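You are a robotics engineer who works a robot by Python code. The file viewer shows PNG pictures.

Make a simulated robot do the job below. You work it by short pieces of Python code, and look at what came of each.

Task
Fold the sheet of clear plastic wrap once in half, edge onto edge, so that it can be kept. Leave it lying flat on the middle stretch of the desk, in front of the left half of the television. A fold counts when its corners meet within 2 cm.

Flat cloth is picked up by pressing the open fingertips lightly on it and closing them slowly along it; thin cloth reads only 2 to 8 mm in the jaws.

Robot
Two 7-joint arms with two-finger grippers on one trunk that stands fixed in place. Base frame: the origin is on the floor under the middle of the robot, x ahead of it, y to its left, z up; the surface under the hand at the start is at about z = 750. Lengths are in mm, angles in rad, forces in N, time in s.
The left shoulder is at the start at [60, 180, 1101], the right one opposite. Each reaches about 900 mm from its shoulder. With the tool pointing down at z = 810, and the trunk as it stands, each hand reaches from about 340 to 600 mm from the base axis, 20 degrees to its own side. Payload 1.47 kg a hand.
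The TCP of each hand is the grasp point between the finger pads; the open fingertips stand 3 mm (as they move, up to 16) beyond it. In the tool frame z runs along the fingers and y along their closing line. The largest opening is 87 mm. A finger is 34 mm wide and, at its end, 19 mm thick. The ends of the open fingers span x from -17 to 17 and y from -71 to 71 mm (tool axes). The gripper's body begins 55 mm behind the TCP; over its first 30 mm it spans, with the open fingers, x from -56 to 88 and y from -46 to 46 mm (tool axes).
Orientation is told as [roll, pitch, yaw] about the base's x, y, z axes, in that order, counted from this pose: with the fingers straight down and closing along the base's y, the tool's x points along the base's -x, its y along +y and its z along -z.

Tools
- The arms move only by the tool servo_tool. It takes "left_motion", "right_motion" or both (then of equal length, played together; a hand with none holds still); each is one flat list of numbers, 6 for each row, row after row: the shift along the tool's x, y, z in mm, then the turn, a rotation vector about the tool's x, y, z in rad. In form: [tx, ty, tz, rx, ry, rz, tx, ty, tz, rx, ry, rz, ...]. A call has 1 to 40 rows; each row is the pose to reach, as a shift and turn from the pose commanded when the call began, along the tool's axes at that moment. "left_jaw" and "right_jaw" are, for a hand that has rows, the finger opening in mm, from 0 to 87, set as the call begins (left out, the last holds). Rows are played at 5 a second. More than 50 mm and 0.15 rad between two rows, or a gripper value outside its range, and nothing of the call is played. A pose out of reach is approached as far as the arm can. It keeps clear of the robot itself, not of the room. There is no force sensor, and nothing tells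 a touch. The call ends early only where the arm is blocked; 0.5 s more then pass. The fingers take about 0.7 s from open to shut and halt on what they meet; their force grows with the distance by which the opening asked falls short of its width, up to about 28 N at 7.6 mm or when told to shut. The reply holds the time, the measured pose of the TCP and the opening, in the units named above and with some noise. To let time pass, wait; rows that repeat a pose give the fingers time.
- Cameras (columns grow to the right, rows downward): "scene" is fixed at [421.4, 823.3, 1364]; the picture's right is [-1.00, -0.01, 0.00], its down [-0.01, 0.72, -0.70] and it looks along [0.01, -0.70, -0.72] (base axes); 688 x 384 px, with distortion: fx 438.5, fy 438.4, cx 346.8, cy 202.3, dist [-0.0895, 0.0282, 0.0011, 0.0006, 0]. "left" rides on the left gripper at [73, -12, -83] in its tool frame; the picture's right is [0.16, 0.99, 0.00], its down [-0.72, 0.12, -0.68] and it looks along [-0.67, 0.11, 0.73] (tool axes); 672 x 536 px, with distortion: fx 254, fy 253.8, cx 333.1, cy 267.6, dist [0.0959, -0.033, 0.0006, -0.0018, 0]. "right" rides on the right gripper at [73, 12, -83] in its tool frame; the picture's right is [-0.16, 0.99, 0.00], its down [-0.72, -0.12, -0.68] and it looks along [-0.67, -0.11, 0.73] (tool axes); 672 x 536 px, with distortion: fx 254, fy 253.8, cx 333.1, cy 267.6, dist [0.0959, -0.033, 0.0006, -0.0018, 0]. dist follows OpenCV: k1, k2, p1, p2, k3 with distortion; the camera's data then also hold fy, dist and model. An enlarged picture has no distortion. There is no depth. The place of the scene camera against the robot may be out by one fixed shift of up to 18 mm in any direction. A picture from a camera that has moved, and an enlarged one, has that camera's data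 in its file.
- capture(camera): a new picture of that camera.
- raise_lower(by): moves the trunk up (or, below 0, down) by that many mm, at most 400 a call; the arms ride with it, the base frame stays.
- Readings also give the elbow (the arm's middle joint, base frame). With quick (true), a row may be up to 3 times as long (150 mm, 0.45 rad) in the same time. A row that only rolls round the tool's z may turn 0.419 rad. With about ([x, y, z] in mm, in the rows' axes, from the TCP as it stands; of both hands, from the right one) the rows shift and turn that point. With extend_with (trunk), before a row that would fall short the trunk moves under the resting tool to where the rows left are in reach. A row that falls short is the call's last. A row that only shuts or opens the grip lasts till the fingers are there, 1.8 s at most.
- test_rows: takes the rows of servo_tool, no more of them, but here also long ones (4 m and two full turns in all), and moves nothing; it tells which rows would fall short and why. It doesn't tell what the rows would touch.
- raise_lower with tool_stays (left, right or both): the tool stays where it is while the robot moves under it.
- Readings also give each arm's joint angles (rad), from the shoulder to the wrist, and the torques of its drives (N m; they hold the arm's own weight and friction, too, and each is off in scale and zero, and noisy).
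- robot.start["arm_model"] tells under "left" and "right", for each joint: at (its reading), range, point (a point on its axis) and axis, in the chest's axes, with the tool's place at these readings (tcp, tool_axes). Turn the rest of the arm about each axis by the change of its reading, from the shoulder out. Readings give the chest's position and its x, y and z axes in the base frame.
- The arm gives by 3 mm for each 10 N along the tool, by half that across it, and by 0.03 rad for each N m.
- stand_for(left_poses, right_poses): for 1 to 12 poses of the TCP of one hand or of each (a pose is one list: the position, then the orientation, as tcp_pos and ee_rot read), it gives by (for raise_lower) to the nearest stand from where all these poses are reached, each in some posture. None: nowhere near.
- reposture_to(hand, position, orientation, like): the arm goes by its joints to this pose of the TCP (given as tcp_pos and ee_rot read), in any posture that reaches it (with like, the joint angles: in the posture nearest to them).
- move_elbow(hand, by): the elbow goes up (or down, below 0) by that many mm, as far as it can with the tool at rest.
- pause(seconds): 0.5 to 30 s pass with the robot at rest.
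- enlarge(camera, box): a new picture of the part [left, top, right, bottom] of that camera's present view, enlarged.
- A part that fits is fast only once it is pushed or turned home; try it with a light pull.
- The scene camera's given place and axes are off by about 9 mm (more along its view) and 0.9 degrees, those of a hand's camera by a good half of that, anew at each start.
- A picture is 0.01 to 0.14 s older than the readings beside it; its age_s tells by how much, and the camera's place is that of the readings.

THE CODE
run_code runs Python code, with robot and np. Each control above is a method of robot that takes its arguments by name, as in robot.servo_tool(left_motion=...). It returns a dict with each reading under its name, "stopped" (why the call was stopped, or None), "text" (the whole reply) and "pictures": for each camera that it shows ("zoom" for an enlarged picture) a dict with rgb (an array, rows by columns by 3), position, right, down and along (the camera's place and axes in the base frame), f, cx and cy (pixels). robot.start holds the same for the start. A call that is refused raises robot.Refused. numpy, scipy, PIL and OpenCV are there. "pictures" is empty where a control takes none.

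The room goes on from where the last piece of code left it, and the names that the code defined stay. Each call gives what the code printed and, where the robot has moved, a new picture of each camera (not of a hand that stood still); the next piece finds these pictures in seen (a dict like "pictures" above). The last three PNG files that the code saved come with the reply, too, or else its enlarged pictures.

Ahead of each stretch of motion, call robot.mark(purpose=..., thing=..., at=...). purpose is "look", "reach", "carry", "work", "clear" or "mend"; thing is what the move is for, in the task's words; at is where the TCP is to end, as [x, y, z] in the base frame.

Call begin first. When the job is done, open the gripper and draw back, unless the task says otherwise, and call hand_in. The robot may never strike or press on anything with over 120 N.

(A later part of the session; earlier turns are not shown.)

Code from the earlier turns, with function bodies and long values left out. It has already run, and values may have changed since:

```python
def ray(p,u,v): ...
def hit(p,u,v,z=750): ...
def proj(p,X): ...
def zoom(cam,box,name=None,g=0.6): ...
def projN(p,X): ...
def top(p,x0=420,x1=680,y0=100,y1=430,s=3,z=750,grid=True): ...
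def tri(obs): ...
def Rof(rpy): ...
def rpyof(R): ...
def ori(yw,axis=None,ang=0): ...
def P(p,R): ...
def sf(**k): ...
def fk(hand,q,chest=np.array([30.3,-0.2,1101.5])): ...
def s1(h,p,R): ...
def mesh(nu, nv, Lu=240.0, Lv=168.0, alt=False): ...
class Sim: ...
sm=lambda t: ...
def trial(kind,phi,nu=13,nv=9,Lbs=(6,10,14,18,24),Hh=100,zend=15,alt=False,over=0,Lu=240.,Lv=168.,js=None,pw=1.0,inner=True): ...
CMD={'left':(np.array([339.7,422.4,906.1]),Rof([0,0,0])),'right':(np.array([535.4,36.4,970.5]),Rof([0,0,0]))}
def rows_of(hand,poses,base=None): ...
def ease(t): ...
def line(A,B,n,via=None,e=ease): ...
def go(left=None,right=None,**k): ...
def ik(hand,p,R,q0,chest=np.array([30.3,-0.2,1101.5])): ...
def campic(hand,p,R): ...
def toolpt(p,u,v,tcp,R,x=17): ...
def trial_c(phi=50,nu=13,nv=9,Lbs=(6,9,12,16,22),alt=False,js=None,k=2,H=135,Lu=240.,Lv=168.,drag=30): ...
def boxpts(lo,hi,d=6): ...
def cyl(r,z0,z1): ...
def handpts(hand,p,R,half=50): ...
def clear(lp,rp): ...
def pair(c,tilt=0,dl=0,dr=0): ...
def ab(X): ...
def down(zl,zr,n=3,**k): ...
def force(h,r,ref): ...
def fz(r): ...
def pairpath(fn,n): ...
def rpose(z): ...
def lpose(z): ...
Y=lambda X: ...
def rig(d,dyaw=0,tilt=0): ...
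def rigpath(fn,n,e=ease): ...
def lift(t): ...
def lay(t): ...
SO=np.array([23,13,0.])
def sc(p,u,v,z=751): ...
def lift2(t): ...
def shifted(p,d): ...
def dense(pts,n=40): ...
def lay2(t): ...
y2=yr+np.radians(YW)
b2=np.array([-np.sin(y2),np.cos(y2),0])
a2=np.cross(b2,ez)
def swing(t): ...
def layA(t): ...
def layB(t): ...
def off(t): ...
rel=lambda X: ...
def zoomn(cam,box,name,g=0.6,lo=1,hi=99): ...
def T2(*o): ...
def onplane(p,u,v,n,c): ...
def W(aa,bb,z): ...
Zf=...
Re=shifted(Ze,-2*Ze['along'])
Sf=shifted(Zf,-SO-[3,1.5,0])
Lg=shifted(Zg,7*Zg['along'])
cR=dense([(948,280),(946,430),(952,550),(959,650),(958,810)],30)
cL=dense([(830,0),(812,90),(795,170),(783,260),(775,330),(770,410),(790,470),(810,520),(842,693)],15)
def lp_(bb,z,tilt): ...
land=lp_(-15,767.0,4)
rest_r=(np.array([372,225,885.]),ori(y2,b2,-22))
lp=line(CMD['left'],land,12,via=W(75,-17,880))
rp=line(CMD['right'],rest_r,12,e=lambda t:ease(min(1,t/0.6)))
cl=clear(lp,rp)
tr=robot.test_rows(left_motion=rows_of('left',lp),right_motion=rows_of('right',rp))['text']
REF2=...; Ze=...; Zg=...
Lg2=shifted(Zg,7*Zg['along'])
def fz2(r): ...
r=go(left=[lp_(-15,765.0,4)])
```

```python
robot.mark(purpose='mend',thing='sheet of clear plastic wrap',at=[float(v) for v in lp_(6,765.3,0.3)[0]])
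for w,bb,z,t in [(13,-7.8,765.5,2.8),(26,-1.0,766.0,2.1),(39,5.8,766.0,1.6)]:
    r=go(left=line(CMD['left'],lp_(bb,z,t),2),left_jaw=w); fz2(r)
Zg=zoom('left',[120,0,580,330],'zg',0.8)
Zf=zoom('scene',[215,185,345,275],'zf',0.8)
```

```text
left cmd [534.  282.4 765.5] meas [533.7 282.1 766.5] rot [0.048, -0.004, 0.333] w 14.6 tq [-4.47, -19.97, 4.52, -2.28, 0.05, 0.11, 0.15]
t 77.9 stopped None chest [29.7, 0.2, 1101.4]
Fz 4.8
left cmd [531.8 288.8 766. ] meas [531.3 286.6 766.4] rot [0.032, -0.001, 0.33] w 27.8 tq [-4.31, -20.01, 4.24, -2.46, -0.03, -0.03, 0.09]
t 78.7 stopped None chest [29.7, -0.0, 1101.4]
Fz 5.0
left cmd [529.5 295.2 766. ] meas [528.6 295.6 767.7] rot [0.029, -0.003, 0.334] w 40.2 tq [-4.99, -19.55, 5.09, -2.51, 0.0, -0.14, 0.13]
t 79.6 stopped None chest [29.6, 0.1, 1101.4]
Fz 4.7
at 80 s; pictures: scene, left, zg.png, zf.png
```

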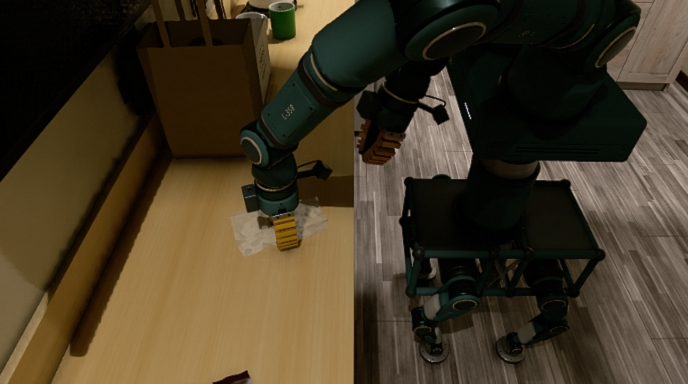

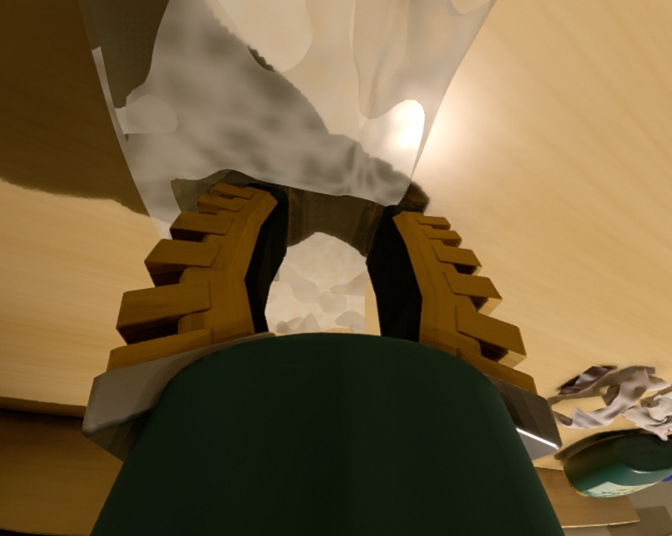

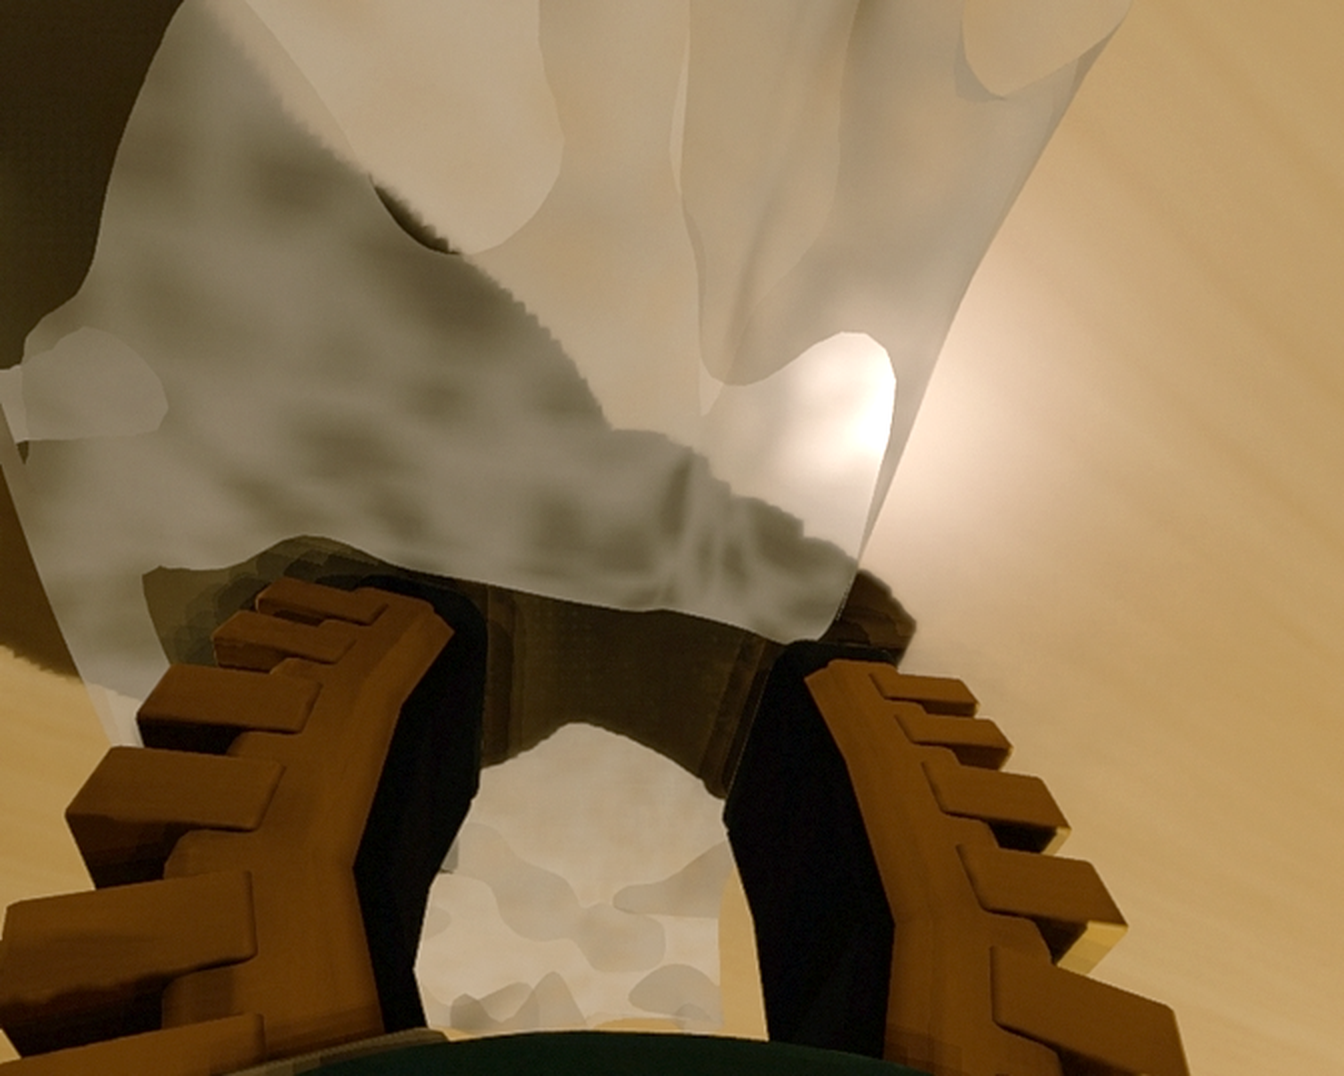

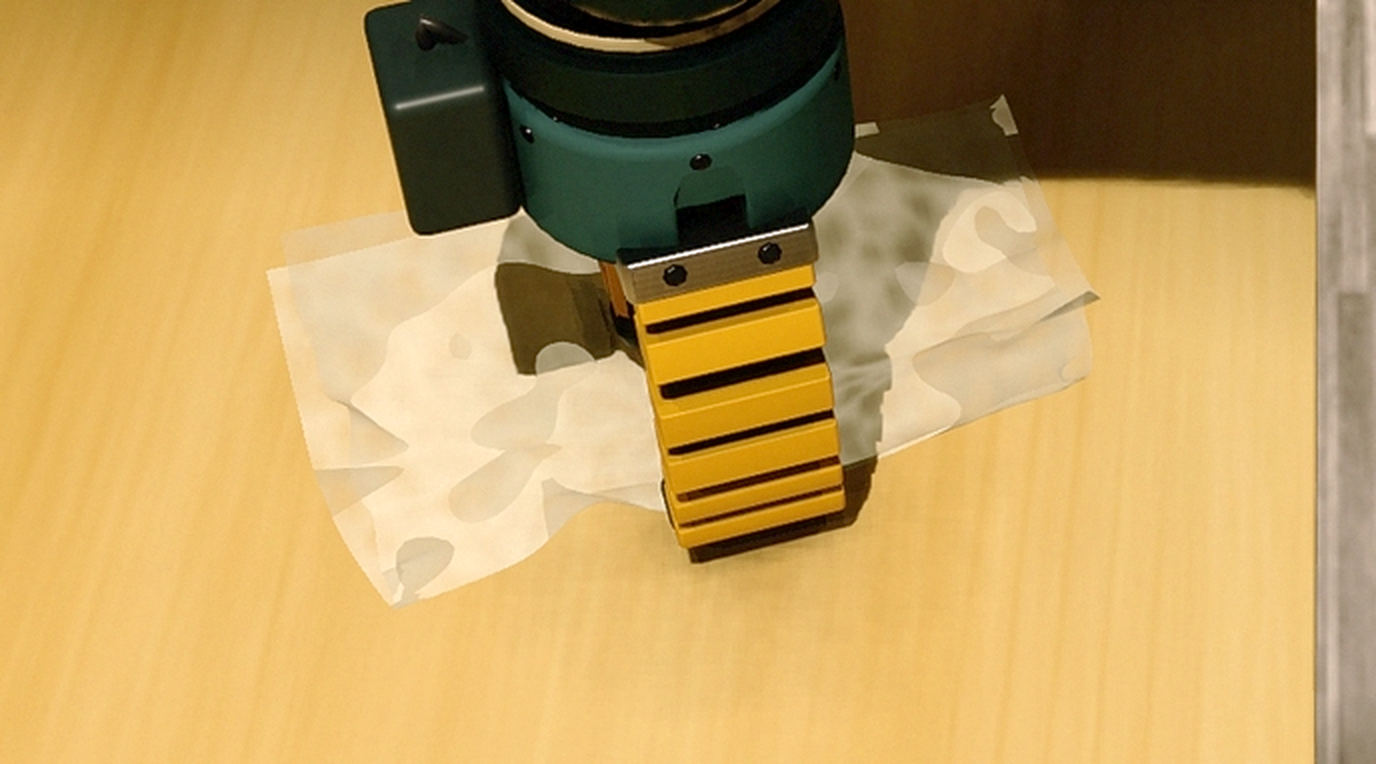

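```python
up=(W(75,45,890),ori(y2,b2,4))
lp=line(CMD['left'],up,9,via=W(60,5.8,850))
robot.mark(purpose='clear',thing='sheet of clear plastic wrap',at=[float(v) for v in up[0]])
r=go(left=lp,right=[CMD['right']]*9,right_jaw=87)
Zg=zoom('left',[130,0,430,240],'zg',0.8)
Zf=zoom('scene',[215,185,345,275],'zf',0.8)
Ze=zoom('right',[260,140,410,260],'ze',0.8)
```

```text
left cmd [530.7 337.2 890. ] meas [531.4 336.3 891.1] rot [-0.004, 0.072, 0.333] w 40.2 tq [-5.11, -21.15, 6.16, -3.73, 0.08, -0.09, 0.1]
right cmd [372. 225. 885.] meas [371.1 223.8 885.2] rot [-0.001, -0.387, 0.334] w 87.3 tq [-4.78, -19.86, -1.55, -4.37, -0.22, -0.02, -0.23]
t 81.8 stopped None chest [29.7, 0.2, 1101.2]
at 82 s; pictures: scene, right, left, zg.png, zf.png, ze.png
```

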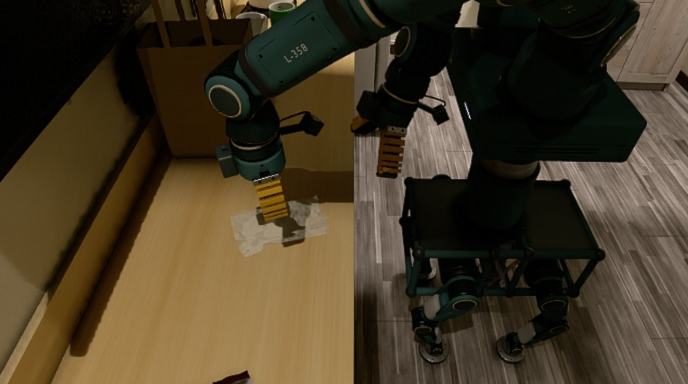

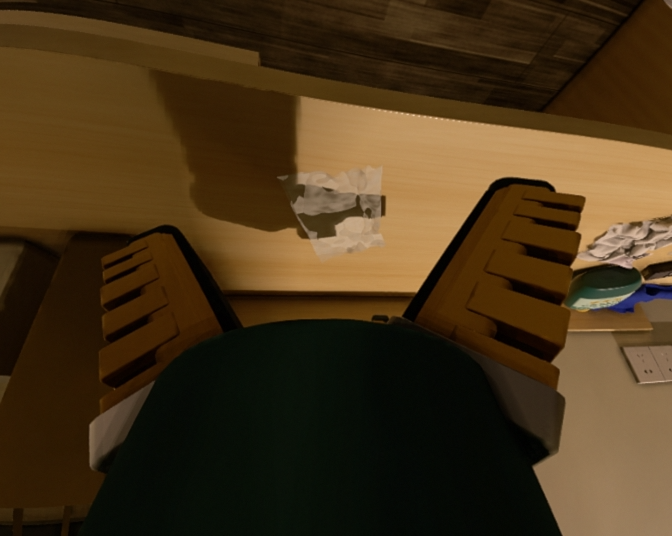

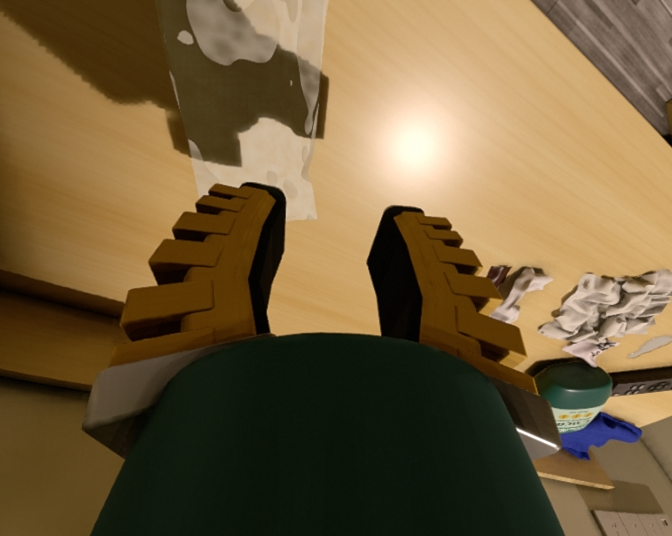

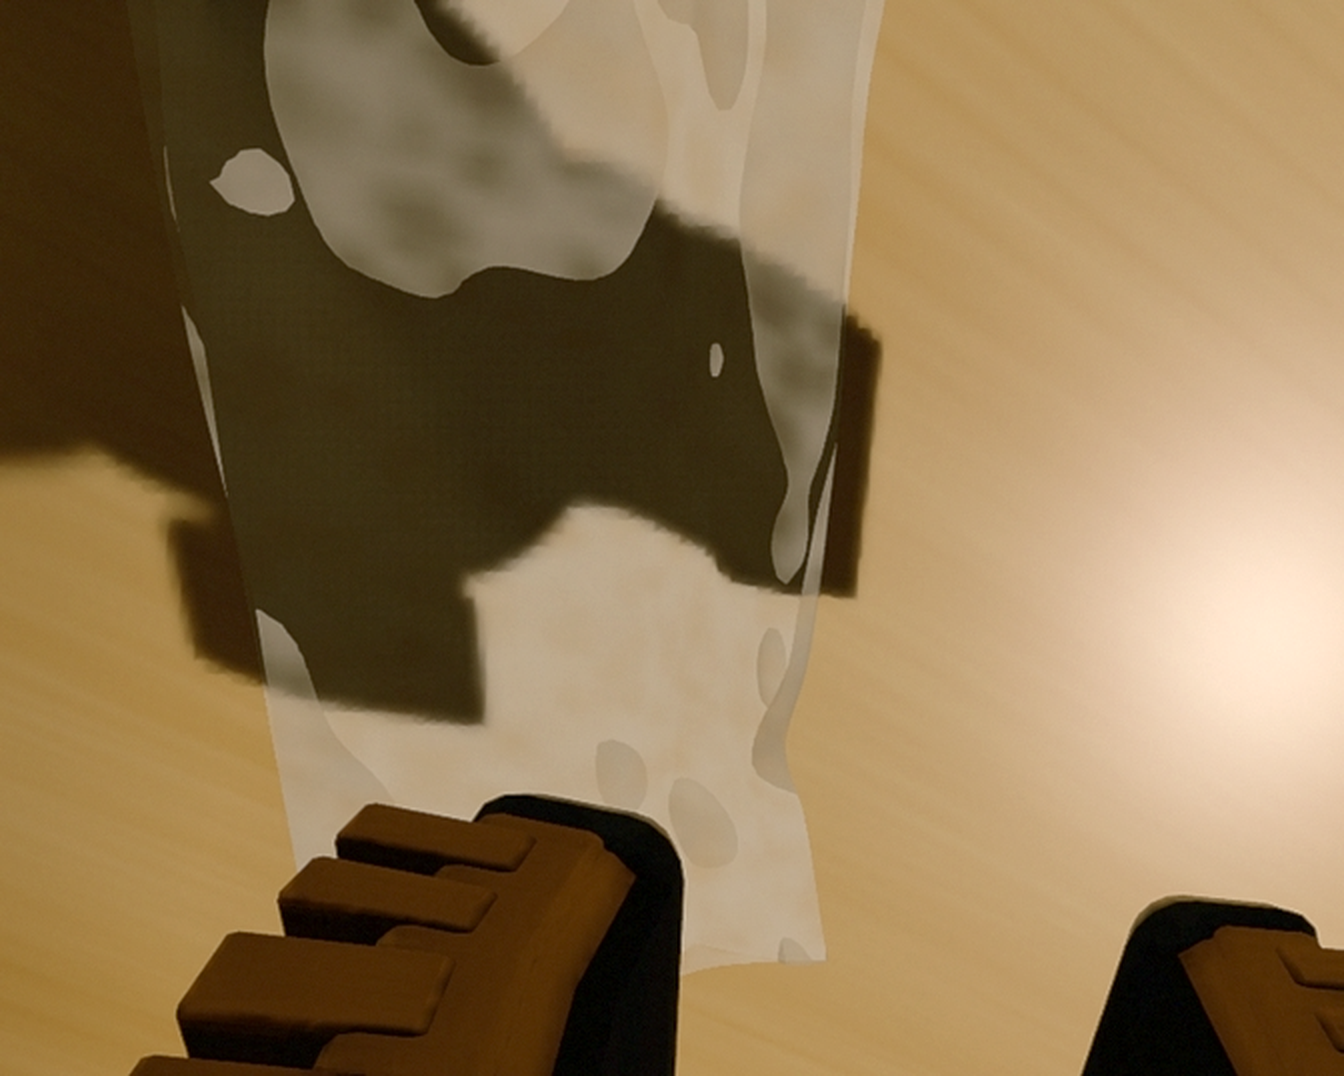

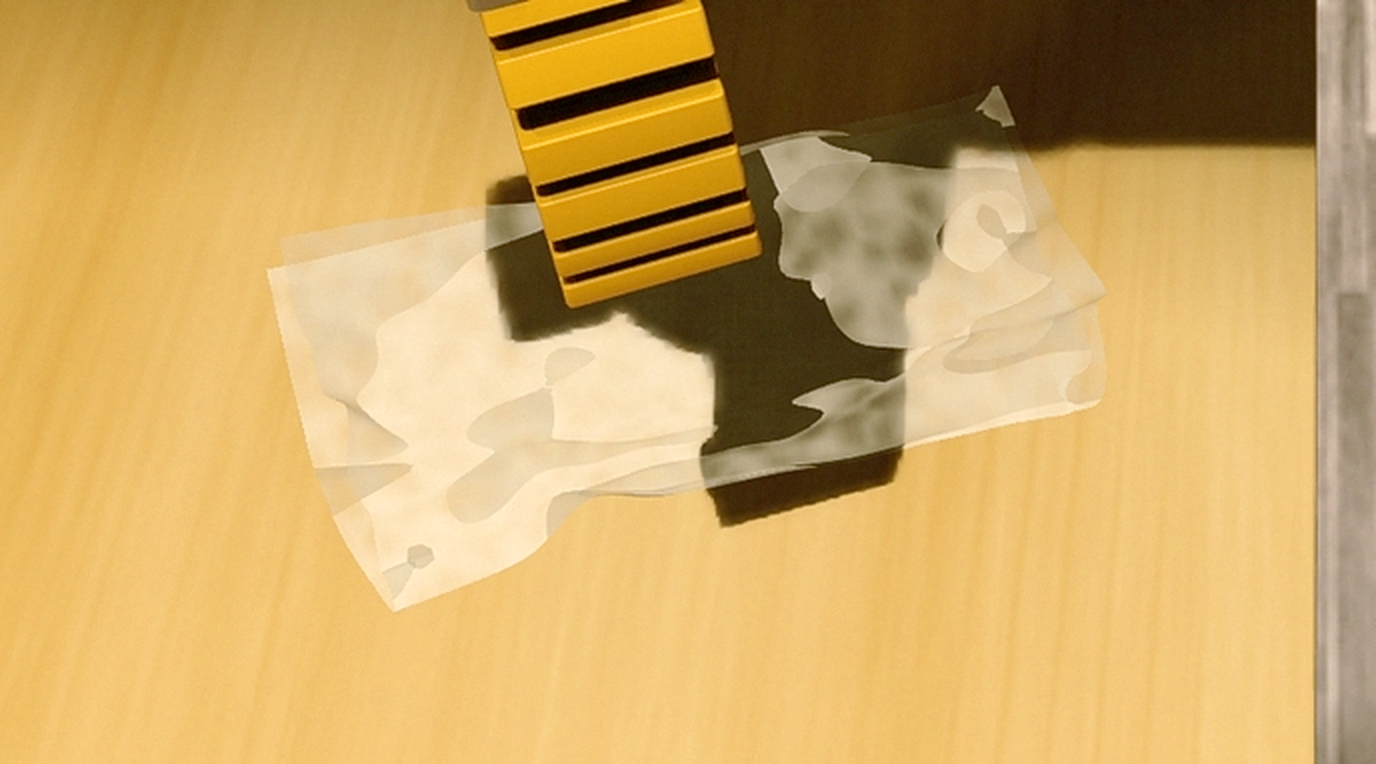

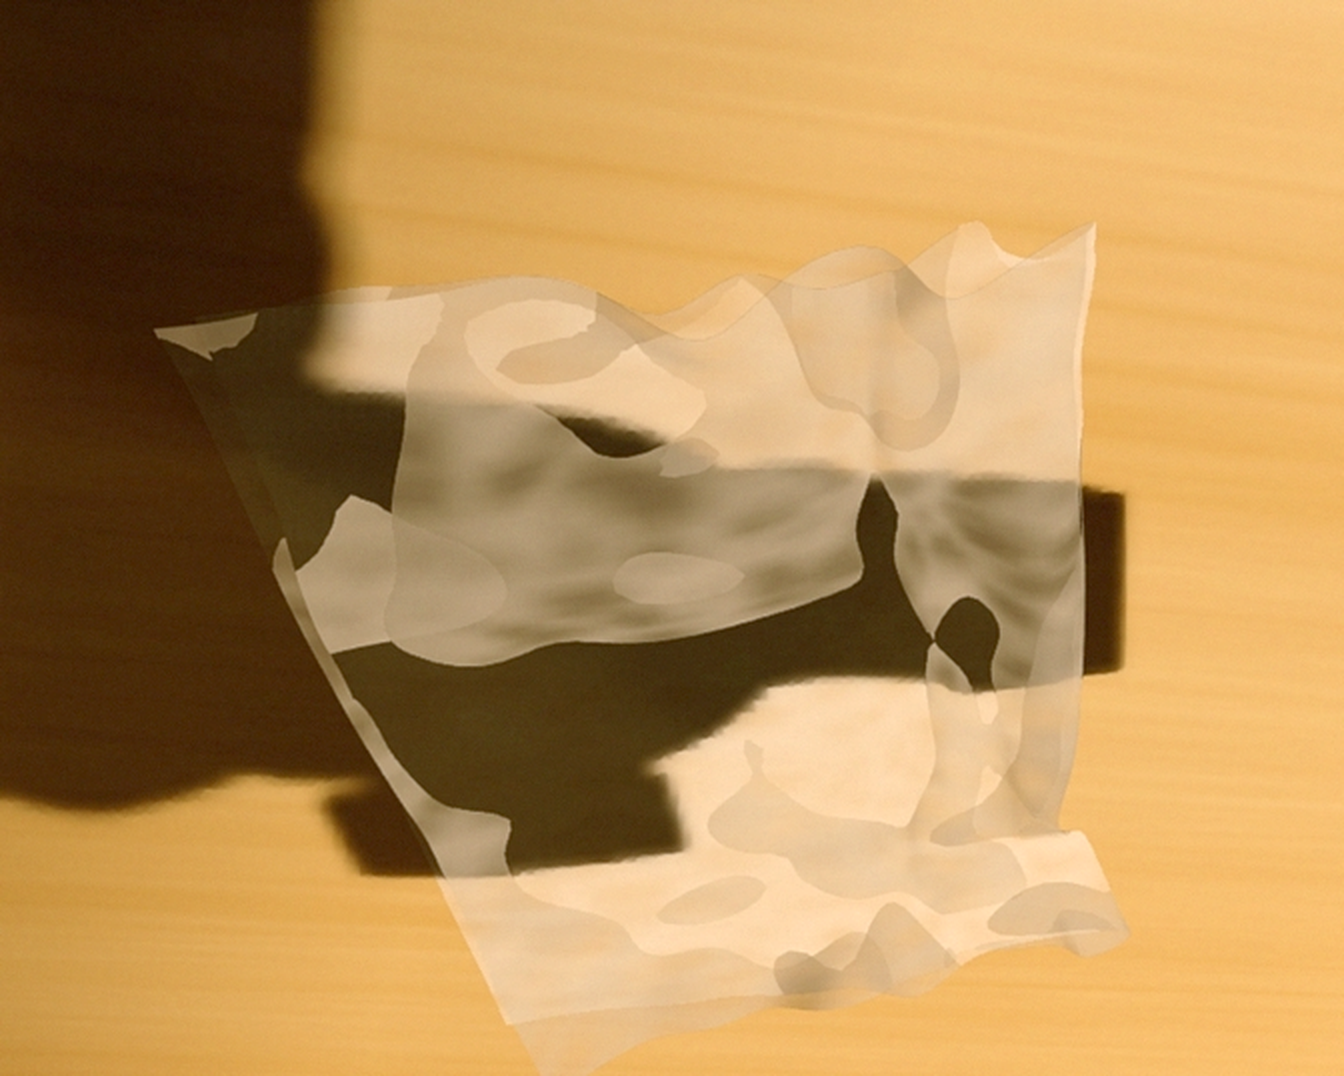

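```python
Zt=zoom('right',[295,215,400,280],'zt',1.0)
Zu=zoomn('right',[268,160,348,224],'zu',1.0)
Re=shifted(Ze,-2*Ze['along']); Sf=shifted(Zf,-SO-[3,1.5,0]); Lg=shifted(Zg,7*Zg['along'])
print('far bottom',T2((Re,508,1025),(Sf,267,270)))
print('near',T2((Re,153,329),(Sf,997,85)))
print('fold near',T2((Re,1096,222),(Sf,1100,403)),'fold far',T2((Re,1130,935),(Sf,395,612)),T2((Lg,826,960),(Sf,395,612)))
cR=dense([(1096,230),(1083,400),(1084,560),(1080,720),(1058,825)],30); cL=dense([(882,0),(862,150),(845,320),(835,450),(815,620),(787,740),(800,795),(826,960)],20)
for uv in [(1000,422),(905,445),(800,468),(700,490),(640,497),(585,500),(545,540)]:
    o=[]
    for cam,cv in ((Re,cR),(Lg,cL)):
        best=min(((tri([(Sf,uv[0]/2,uv[1]/2),(cam,c[0]/2,c[1]/2)]),c) for c in cv),key=lambda t:t[0][1][0]); o+=[rel(best[0][0]),round(best[0][1][0],1)]
    print(uv,*o)
```

```text
far bottom (array([136.4, -65.5, 747.4]), array([1.7, 1.7]))
near (array([-35.1, -68.1, 750.7]), array([0.9, 0.9]))
fold near (array([-29.7,  32.5, 750.5]), array([0.3, 0.3])) fold far (array([124.5,  41.5, 750.8]), array([1.1, 1.1])) (array([127.4,  41.7, 756. ]), array([3.2, 3.2]))
(1000, 422) [ -7.3  31.7 752. ] 0.1 [ -7.4  31.  751.3] 0.0
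(905, 445) [ 13.9  32.  752.7] 0.1 [ 13.7  30.5 751. ] 0.1
(800, 468) [ 37.   32.1 754.3] 0.1 [ 36.7  31.  752.7] 0.1
(700, 490) [ 58.4  31.7 754.6] 0.1 [ 58.6  31.  754. ] 0.2
(640, 497) [ 71.   30.1 755.6] 0.1 [ 71.   30.3 755.7] 0.1
(585, 500) [ 81.5  28.5 755. ] 1.4 [ 82.3  28.8 757.5] 0.2
(545, 540) [ 91.7  29.9 748.1] 0.7 [ 92.   28.4 747.3] 0.1
at 82 s; pictures: zt.png, zu.png
```

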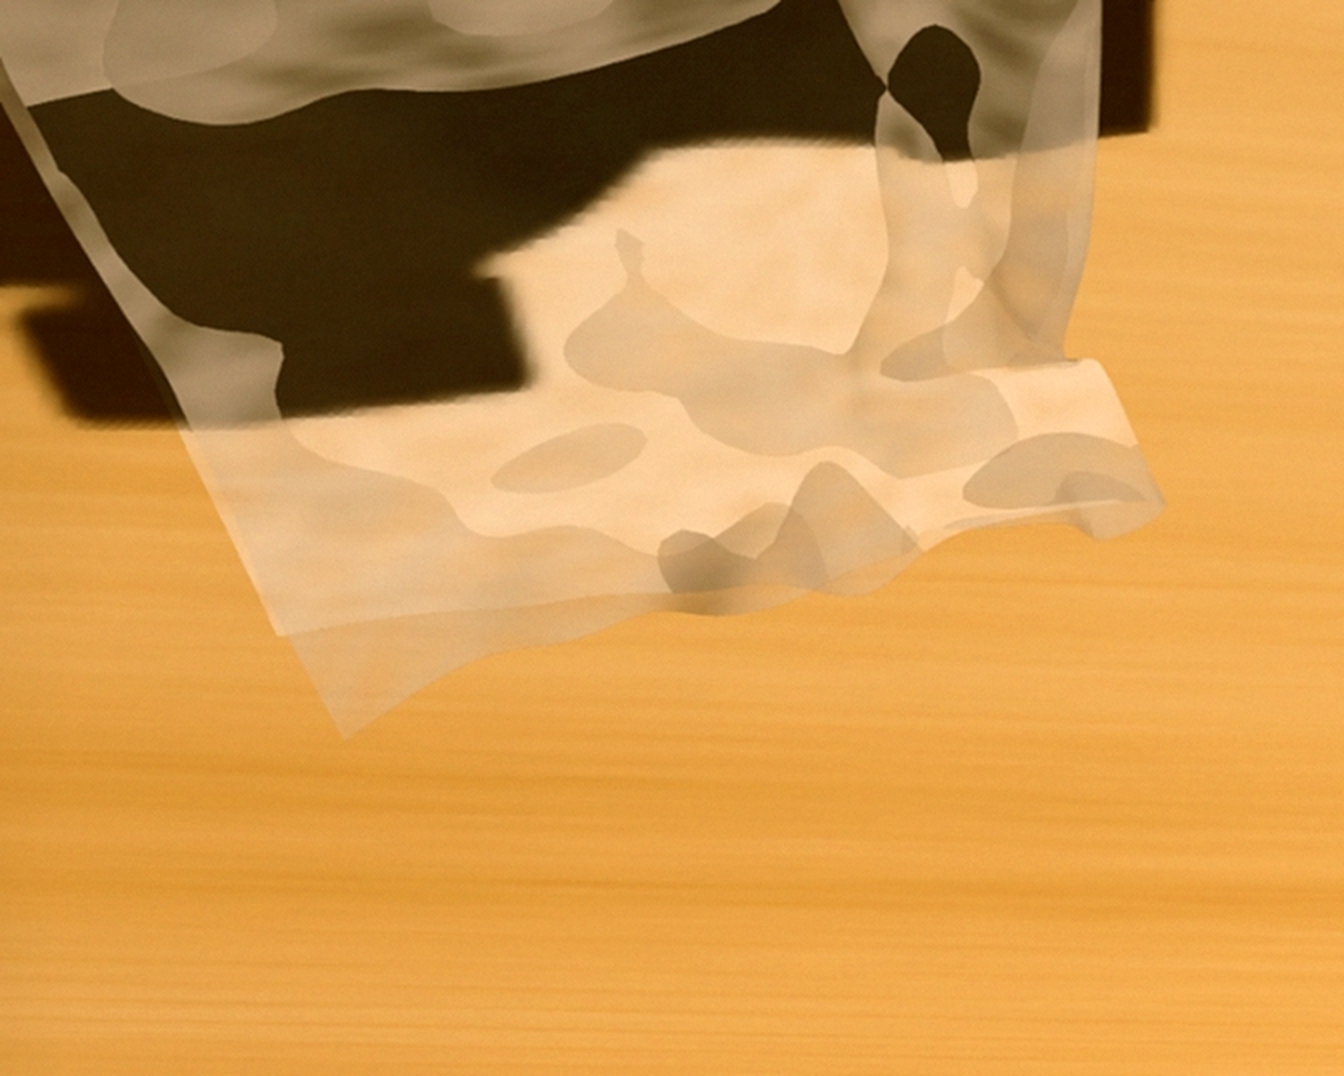

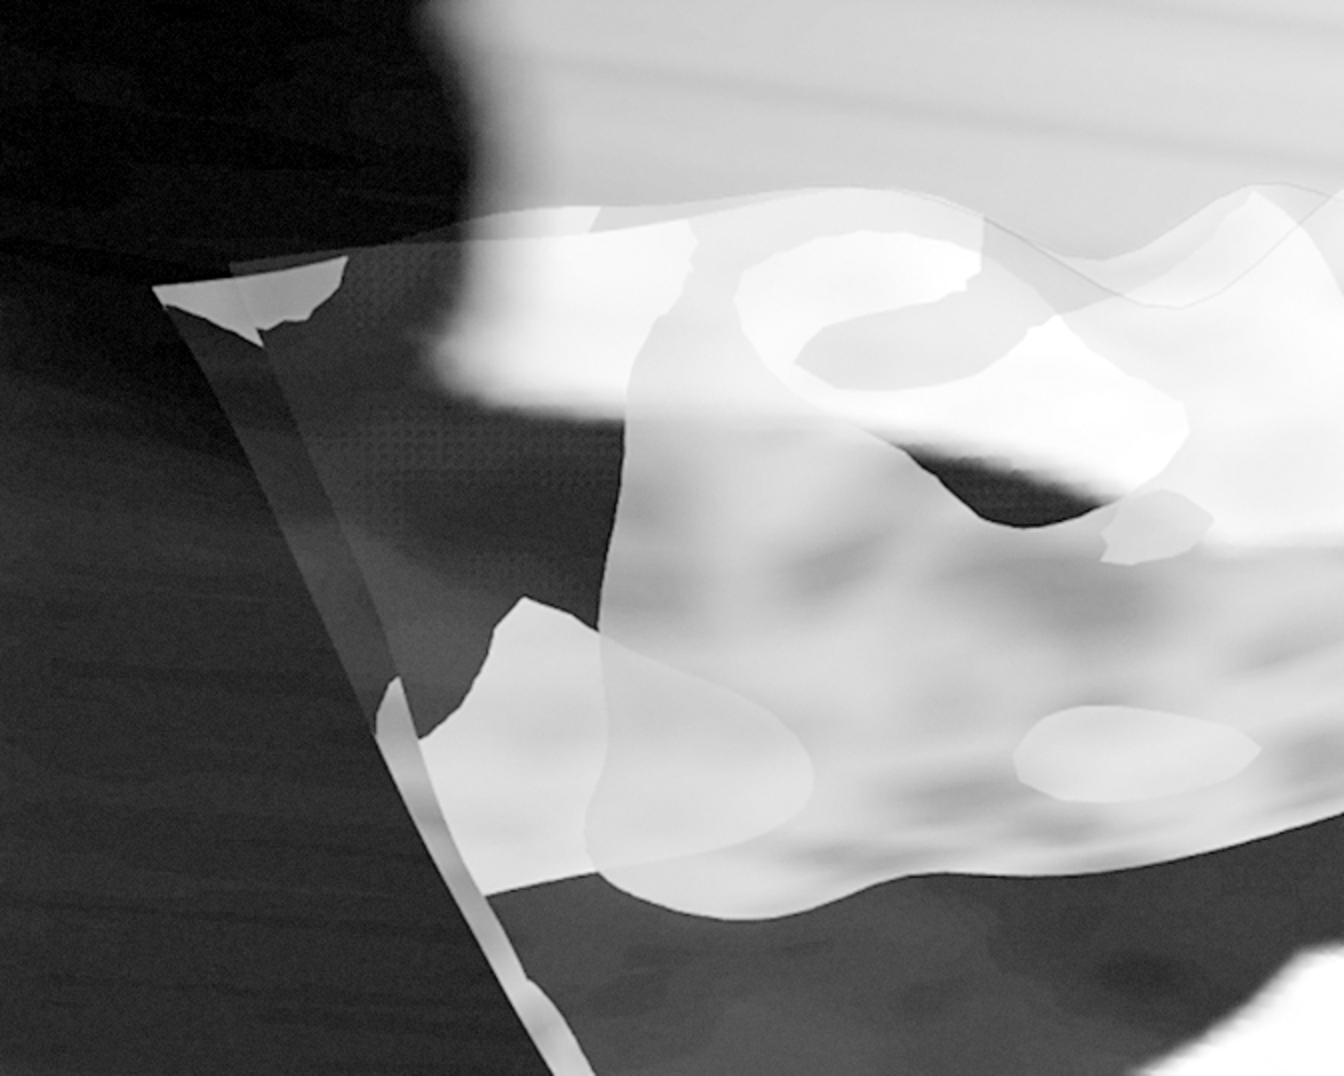

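```python
Rt=shifted(Zt,-2*Zt['along']); Ru=shifted(Zu,-2*Zu['along'])
ft=T2((Rt,345,740),(Sf,280,238)); fb=T2((Rt,278,636),(Sf,267,270)); print(ft,fb,'far gap',np.linalg.norm(ft[0]-fb[0]))
n1=rel(hit(Ru,76,143.5,753)); n2=rel(hit(Ru,115,131.5,751)); print(n1,n2,'near gap',np.linalg.norm(n1-n2))
print('near waves',[onplane(Re,u,v,a2,-33) for u,v in [(520,277),(700,340),(860,247),(950,298),(660,315),(975,222)]])
print('far waves',[onplane(Rt,u,v,a2,134) for u,v in [(480,660),(710,615),(860,595),(1100,538)]])
print('corners in base',[W(*p).round() for p in (ft[0],n1,[-30,32.5,750],[125,41.5,750])])
```

```text
(array([131.4, -57.1, 765.1]), array([1.6, 1.6])) (array([136.4, -65.7, 747.3]), array([1.6, 1.6])) far gap 20.352667585707632
[-38.1 -66.4 753. ] [-37.  -62.3 751. ] near gap 4.705359834430649
near waves [array([-33. , -27.9, 748.5]), array([-33. ,  -9.4, 761.1]), array([-33. ,   8.1, 751.9]), array([-33. ,  16.4, 760.7]), array([-33. , -13.3, 756.9]), array([-33. ,  20.1, 750.9])]
far waves [array([134. , -39.6, 753.9]), array([134. , -11.6, 751.6]), array([134. ,   6.4, 751.4]), array([134. ,  35.2, 747.6])]
corners in base [array([618., 259., 765.]), array([461., 195., 753.]), array([436., 291., 750.]), array([579., 350., 750.])]
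at 82 s; pictures: none, as the robot has not moved
```

```python
Rv=ori(y2,b2,0)
pre=(W(106,-13,782),Rv)
lp=line(CMD['left'],pre,8,via=W(92,0,850),e=lambda t:1-np.cos(t*np.pi/2) if False else ease(t*0.85)/ease(0.85))
lp+=[(W(111,-18,774),Rv),(W(116,-23,769.5),Rv),(W(119,-26,767.3),Rv),(W(120,-27,765.6),Rv),(W(120,-27,765.2),Rv)]
tr=robot.test_rows(left_motion=rows_of('left',lp))['text']; print(tr)
if 'every row' in tr:
    robot.mark(purpose='work',thing='sheet of clear plastic wrap',at=[float(v) for v in lp[-1][0]])
    r=go(left=lp); fz(r)
    Zt=zoom('right',[295,205,400,280],'zt',0.8)
    Zg=zoom('left',[130,60,480,340],'zg',0.8)
```

```text
every row is in reach
left cmd [597.  284.1 765.2] meas [597.  283.9 767.3] rot [0.002, 0.003, 0.338] w 40.2 tq [-6.38, -21.33, 5.31, -2.84, -0.05, -0.25, 0.16]
t 84.8 stopped None chest [29.6, 0.2, 1101.3]
Fz [4.5 8.5]
at 85 s; pictures: scene, left, zt.png, zg.png
```

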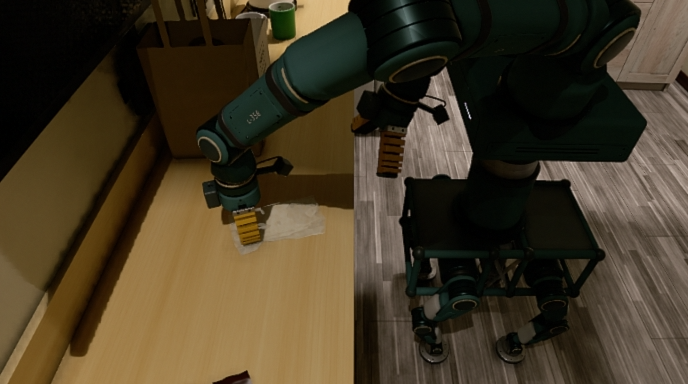

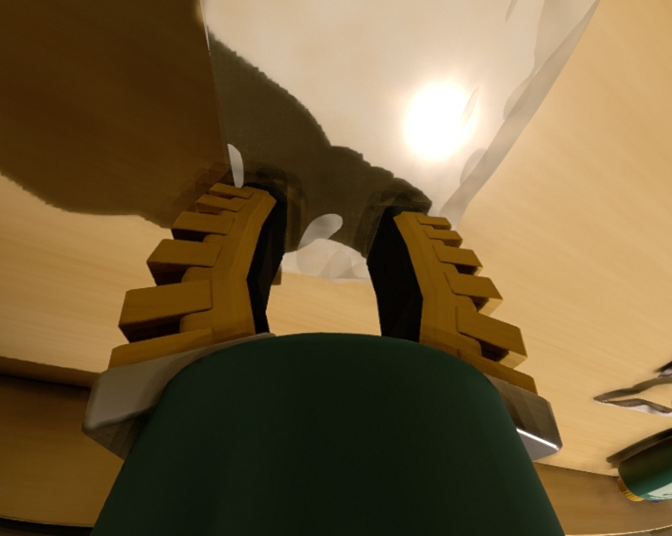

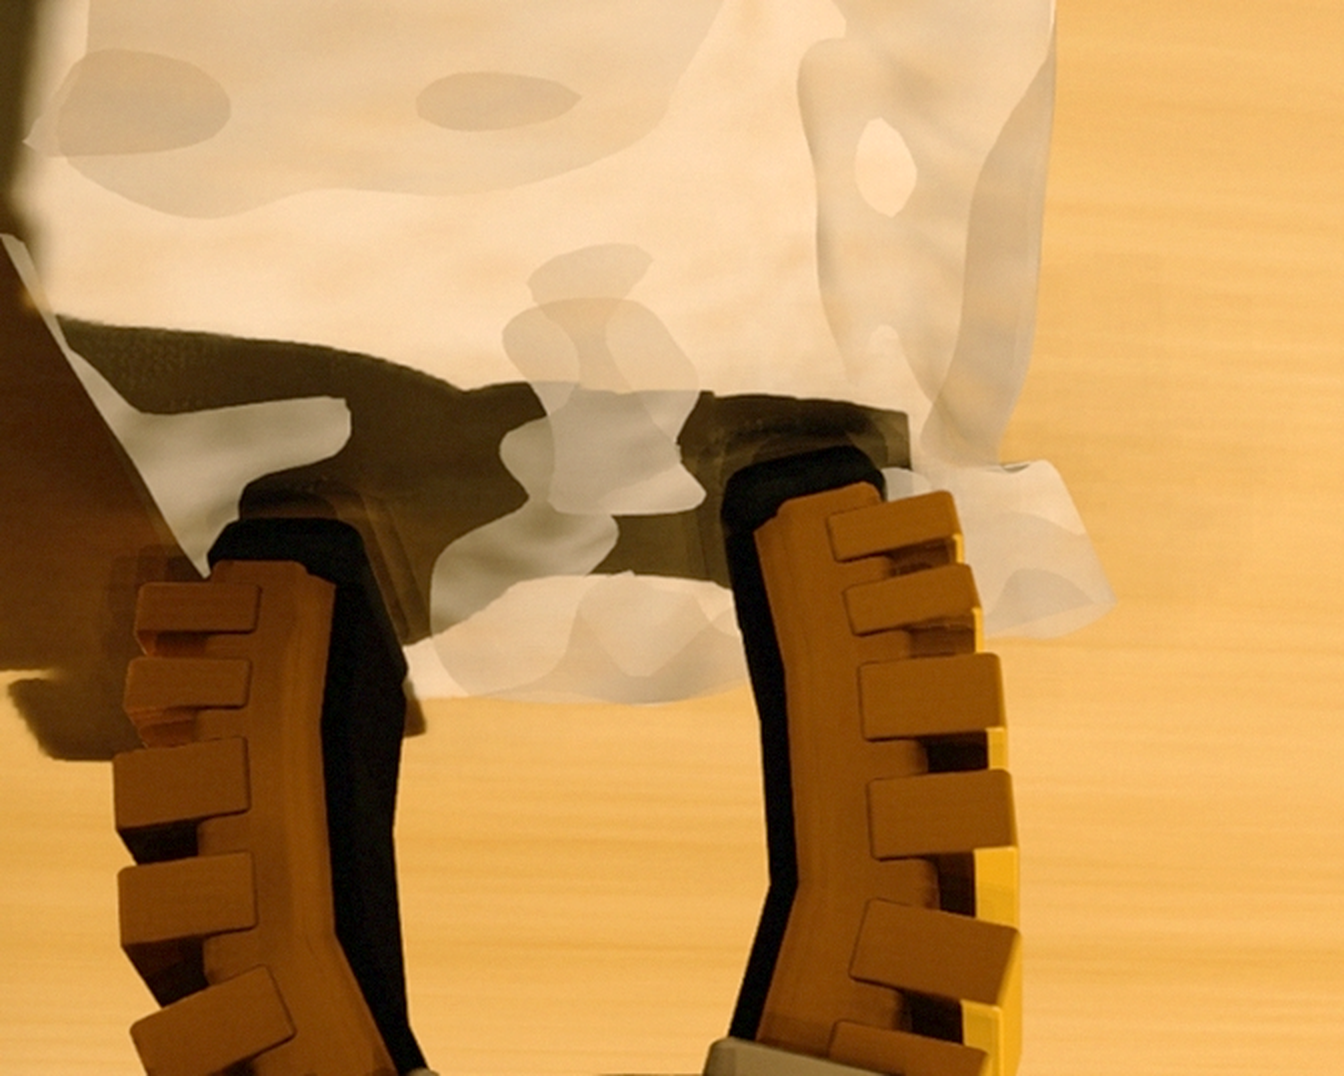

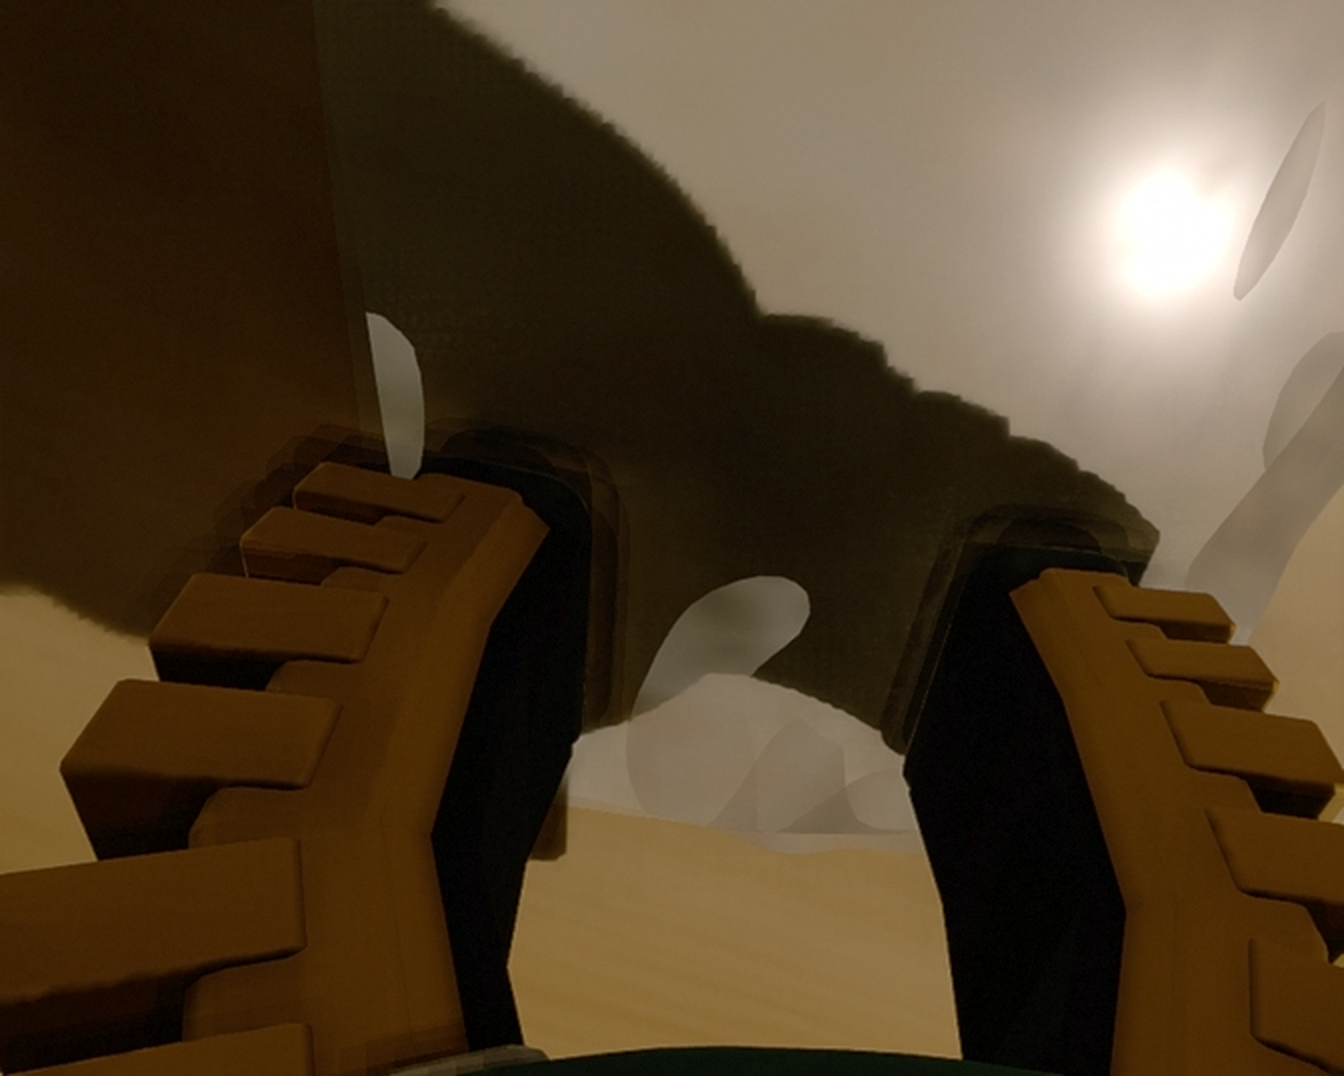

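```python
print(CMD['left'][0], rel(CMD['left'][0]))
print(CMD['left'][1])
```

```text
[597.  284.1 765.2] [120.  -27.  765.2]
[[-0.9 -0.3  0. ]
 [-0.3  0.9  0. ]
 [ 0.   0.  -1. ]]
at 85 s; pictures: none, as the robot has not moved
```

```python
tgt=(W(75,45,890),ori(y2,b2,4))
robot.mark(purpose='clear',thing='sheet of clear plastic wrap',at=[float(v) for v in tgt[0]])
A=CMD['left']
ps=[(A[0]+[0,0,4],A[1]),(A[0]+[0,0,14],A[1])]
ps+=line(ps[-1],tgt,7,via=W(120,-27,860),e=lambda t:np.sin(t*np.pi/2))
print([np.round(rel(p[0]),0) for p in ps])
print(robot.test_rows(left_motion=rows_of('left',ps))['text'][:300])
r=go(left=ps)
Zr=zoom('right',[295,215,400,280],'zr')
Zs=zoom('scene',[215,185,345,275],'zs')
```

```text
[array([120., -27., 769.]), array([120., -27., 779.]), array([118., -23., 813.]), array([112., -13., 840.]), array([103.,   1., 860.]), array([ 92.,  17., 874.]), array([ 83.,  31., 884.]), array([ 77.,  41., 888.]), array([ 75.,  45., 890.])]
every row is in reach
left cmd [530.7 337.2 890. ] meas [529.7 337.2 890.8] rot [0.0, 0.067, 0.338] w 40.2 tq [-4.99, -21.53, 6.86, -4.26, 0.17, -0.04, 0.16]
t 87.1 stopped None chest [28.8, -0.3, 1098.4]
at 87 s; pictures: scene, left, zr.png, zs.png
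```

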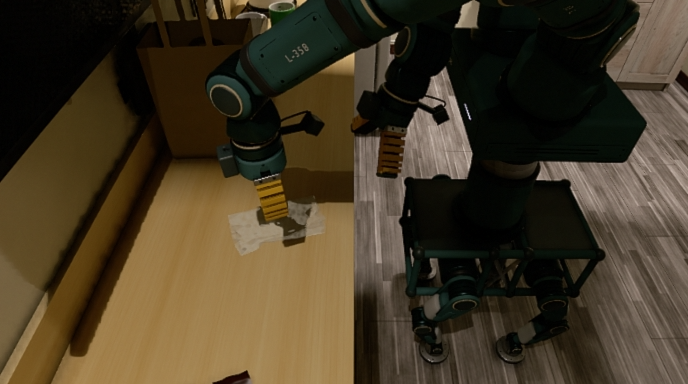

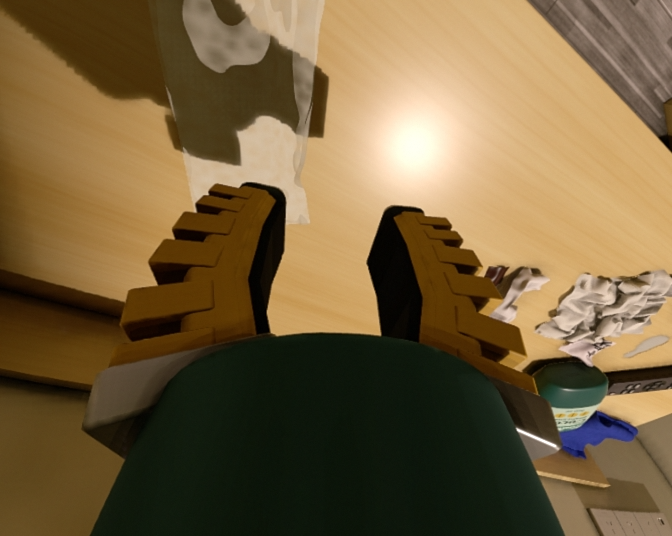

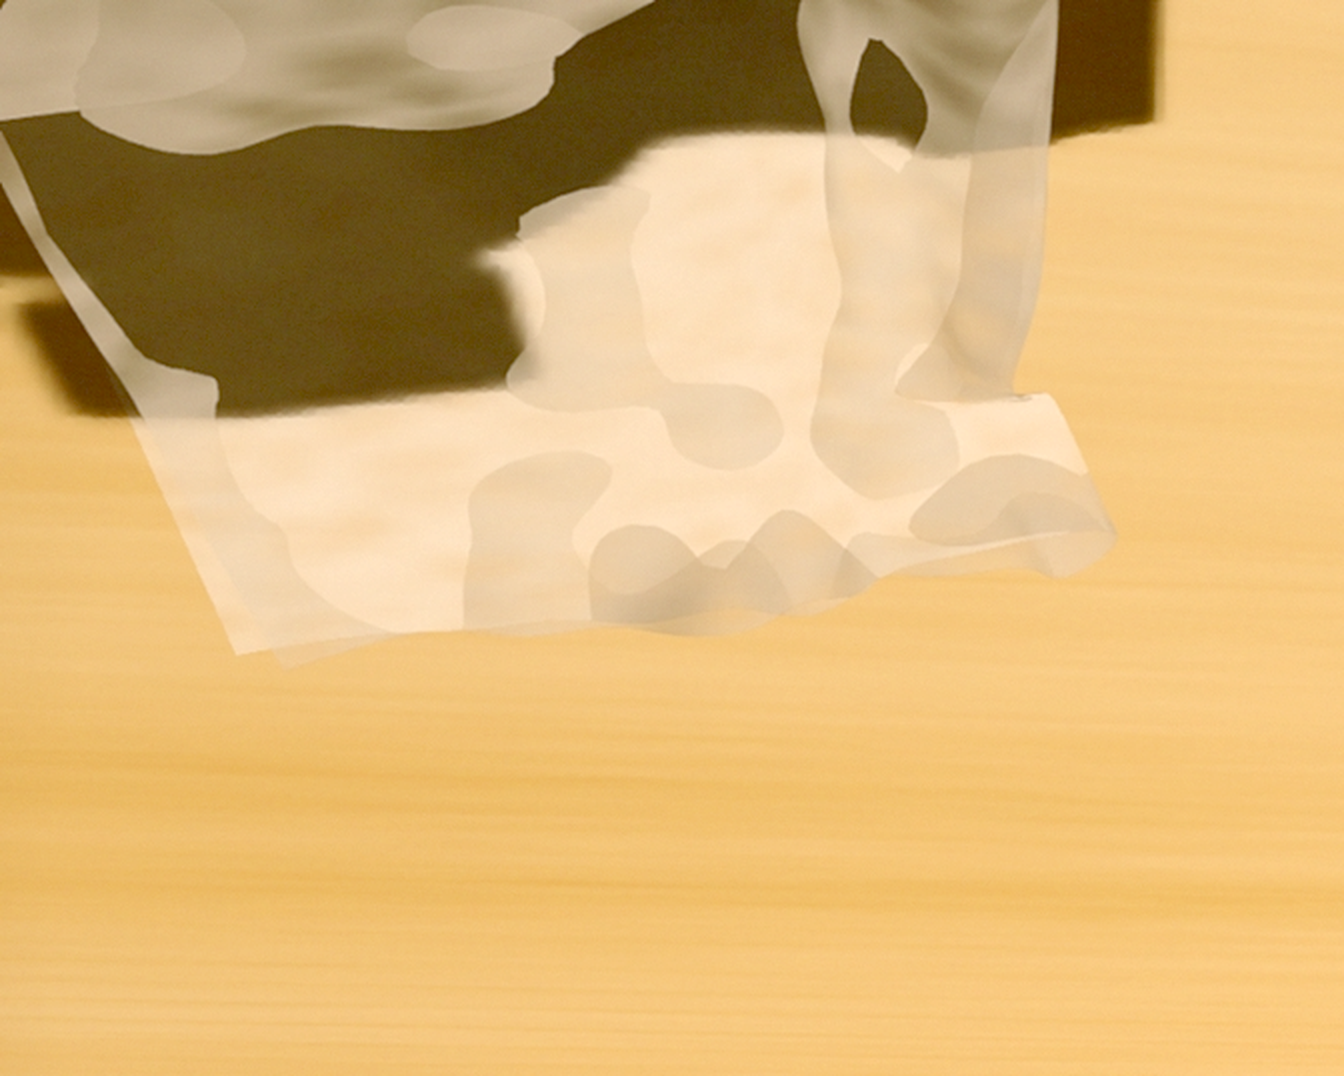

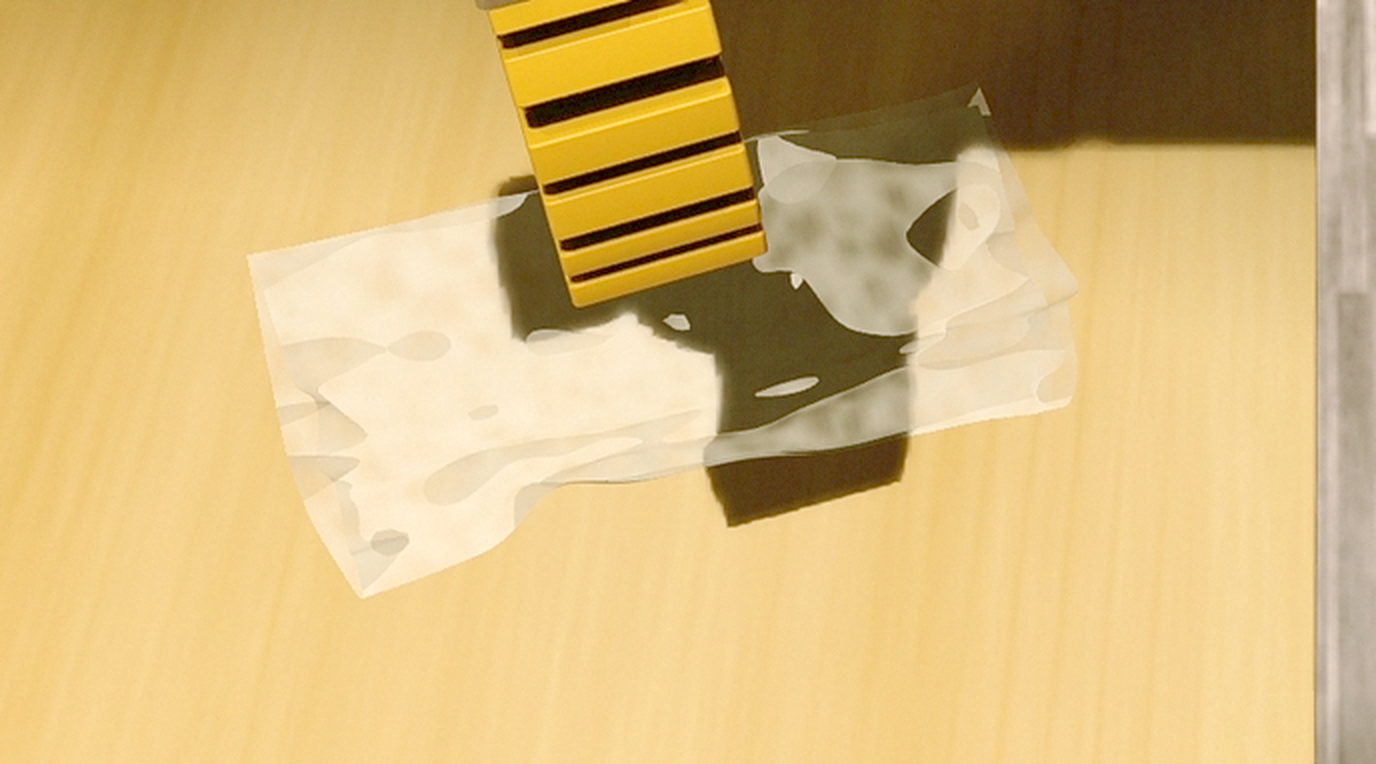

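```python
Zs1=zoom('scene',[222,202,262,232],'zs1',g=1.5)
Zr1=zoom('right',[300,245,345,281],'zr1',g=1.2)
Zr2=zoom('right',[268,160,348,224],'zr2')
print(Zs1['rgb'].shape,Zr1['rgb'].shape)
```

```text
(382, 688, 3) (538, 672, 3)
at 87 s; pictures: zs1.png, zr1.png, zr2.png
```

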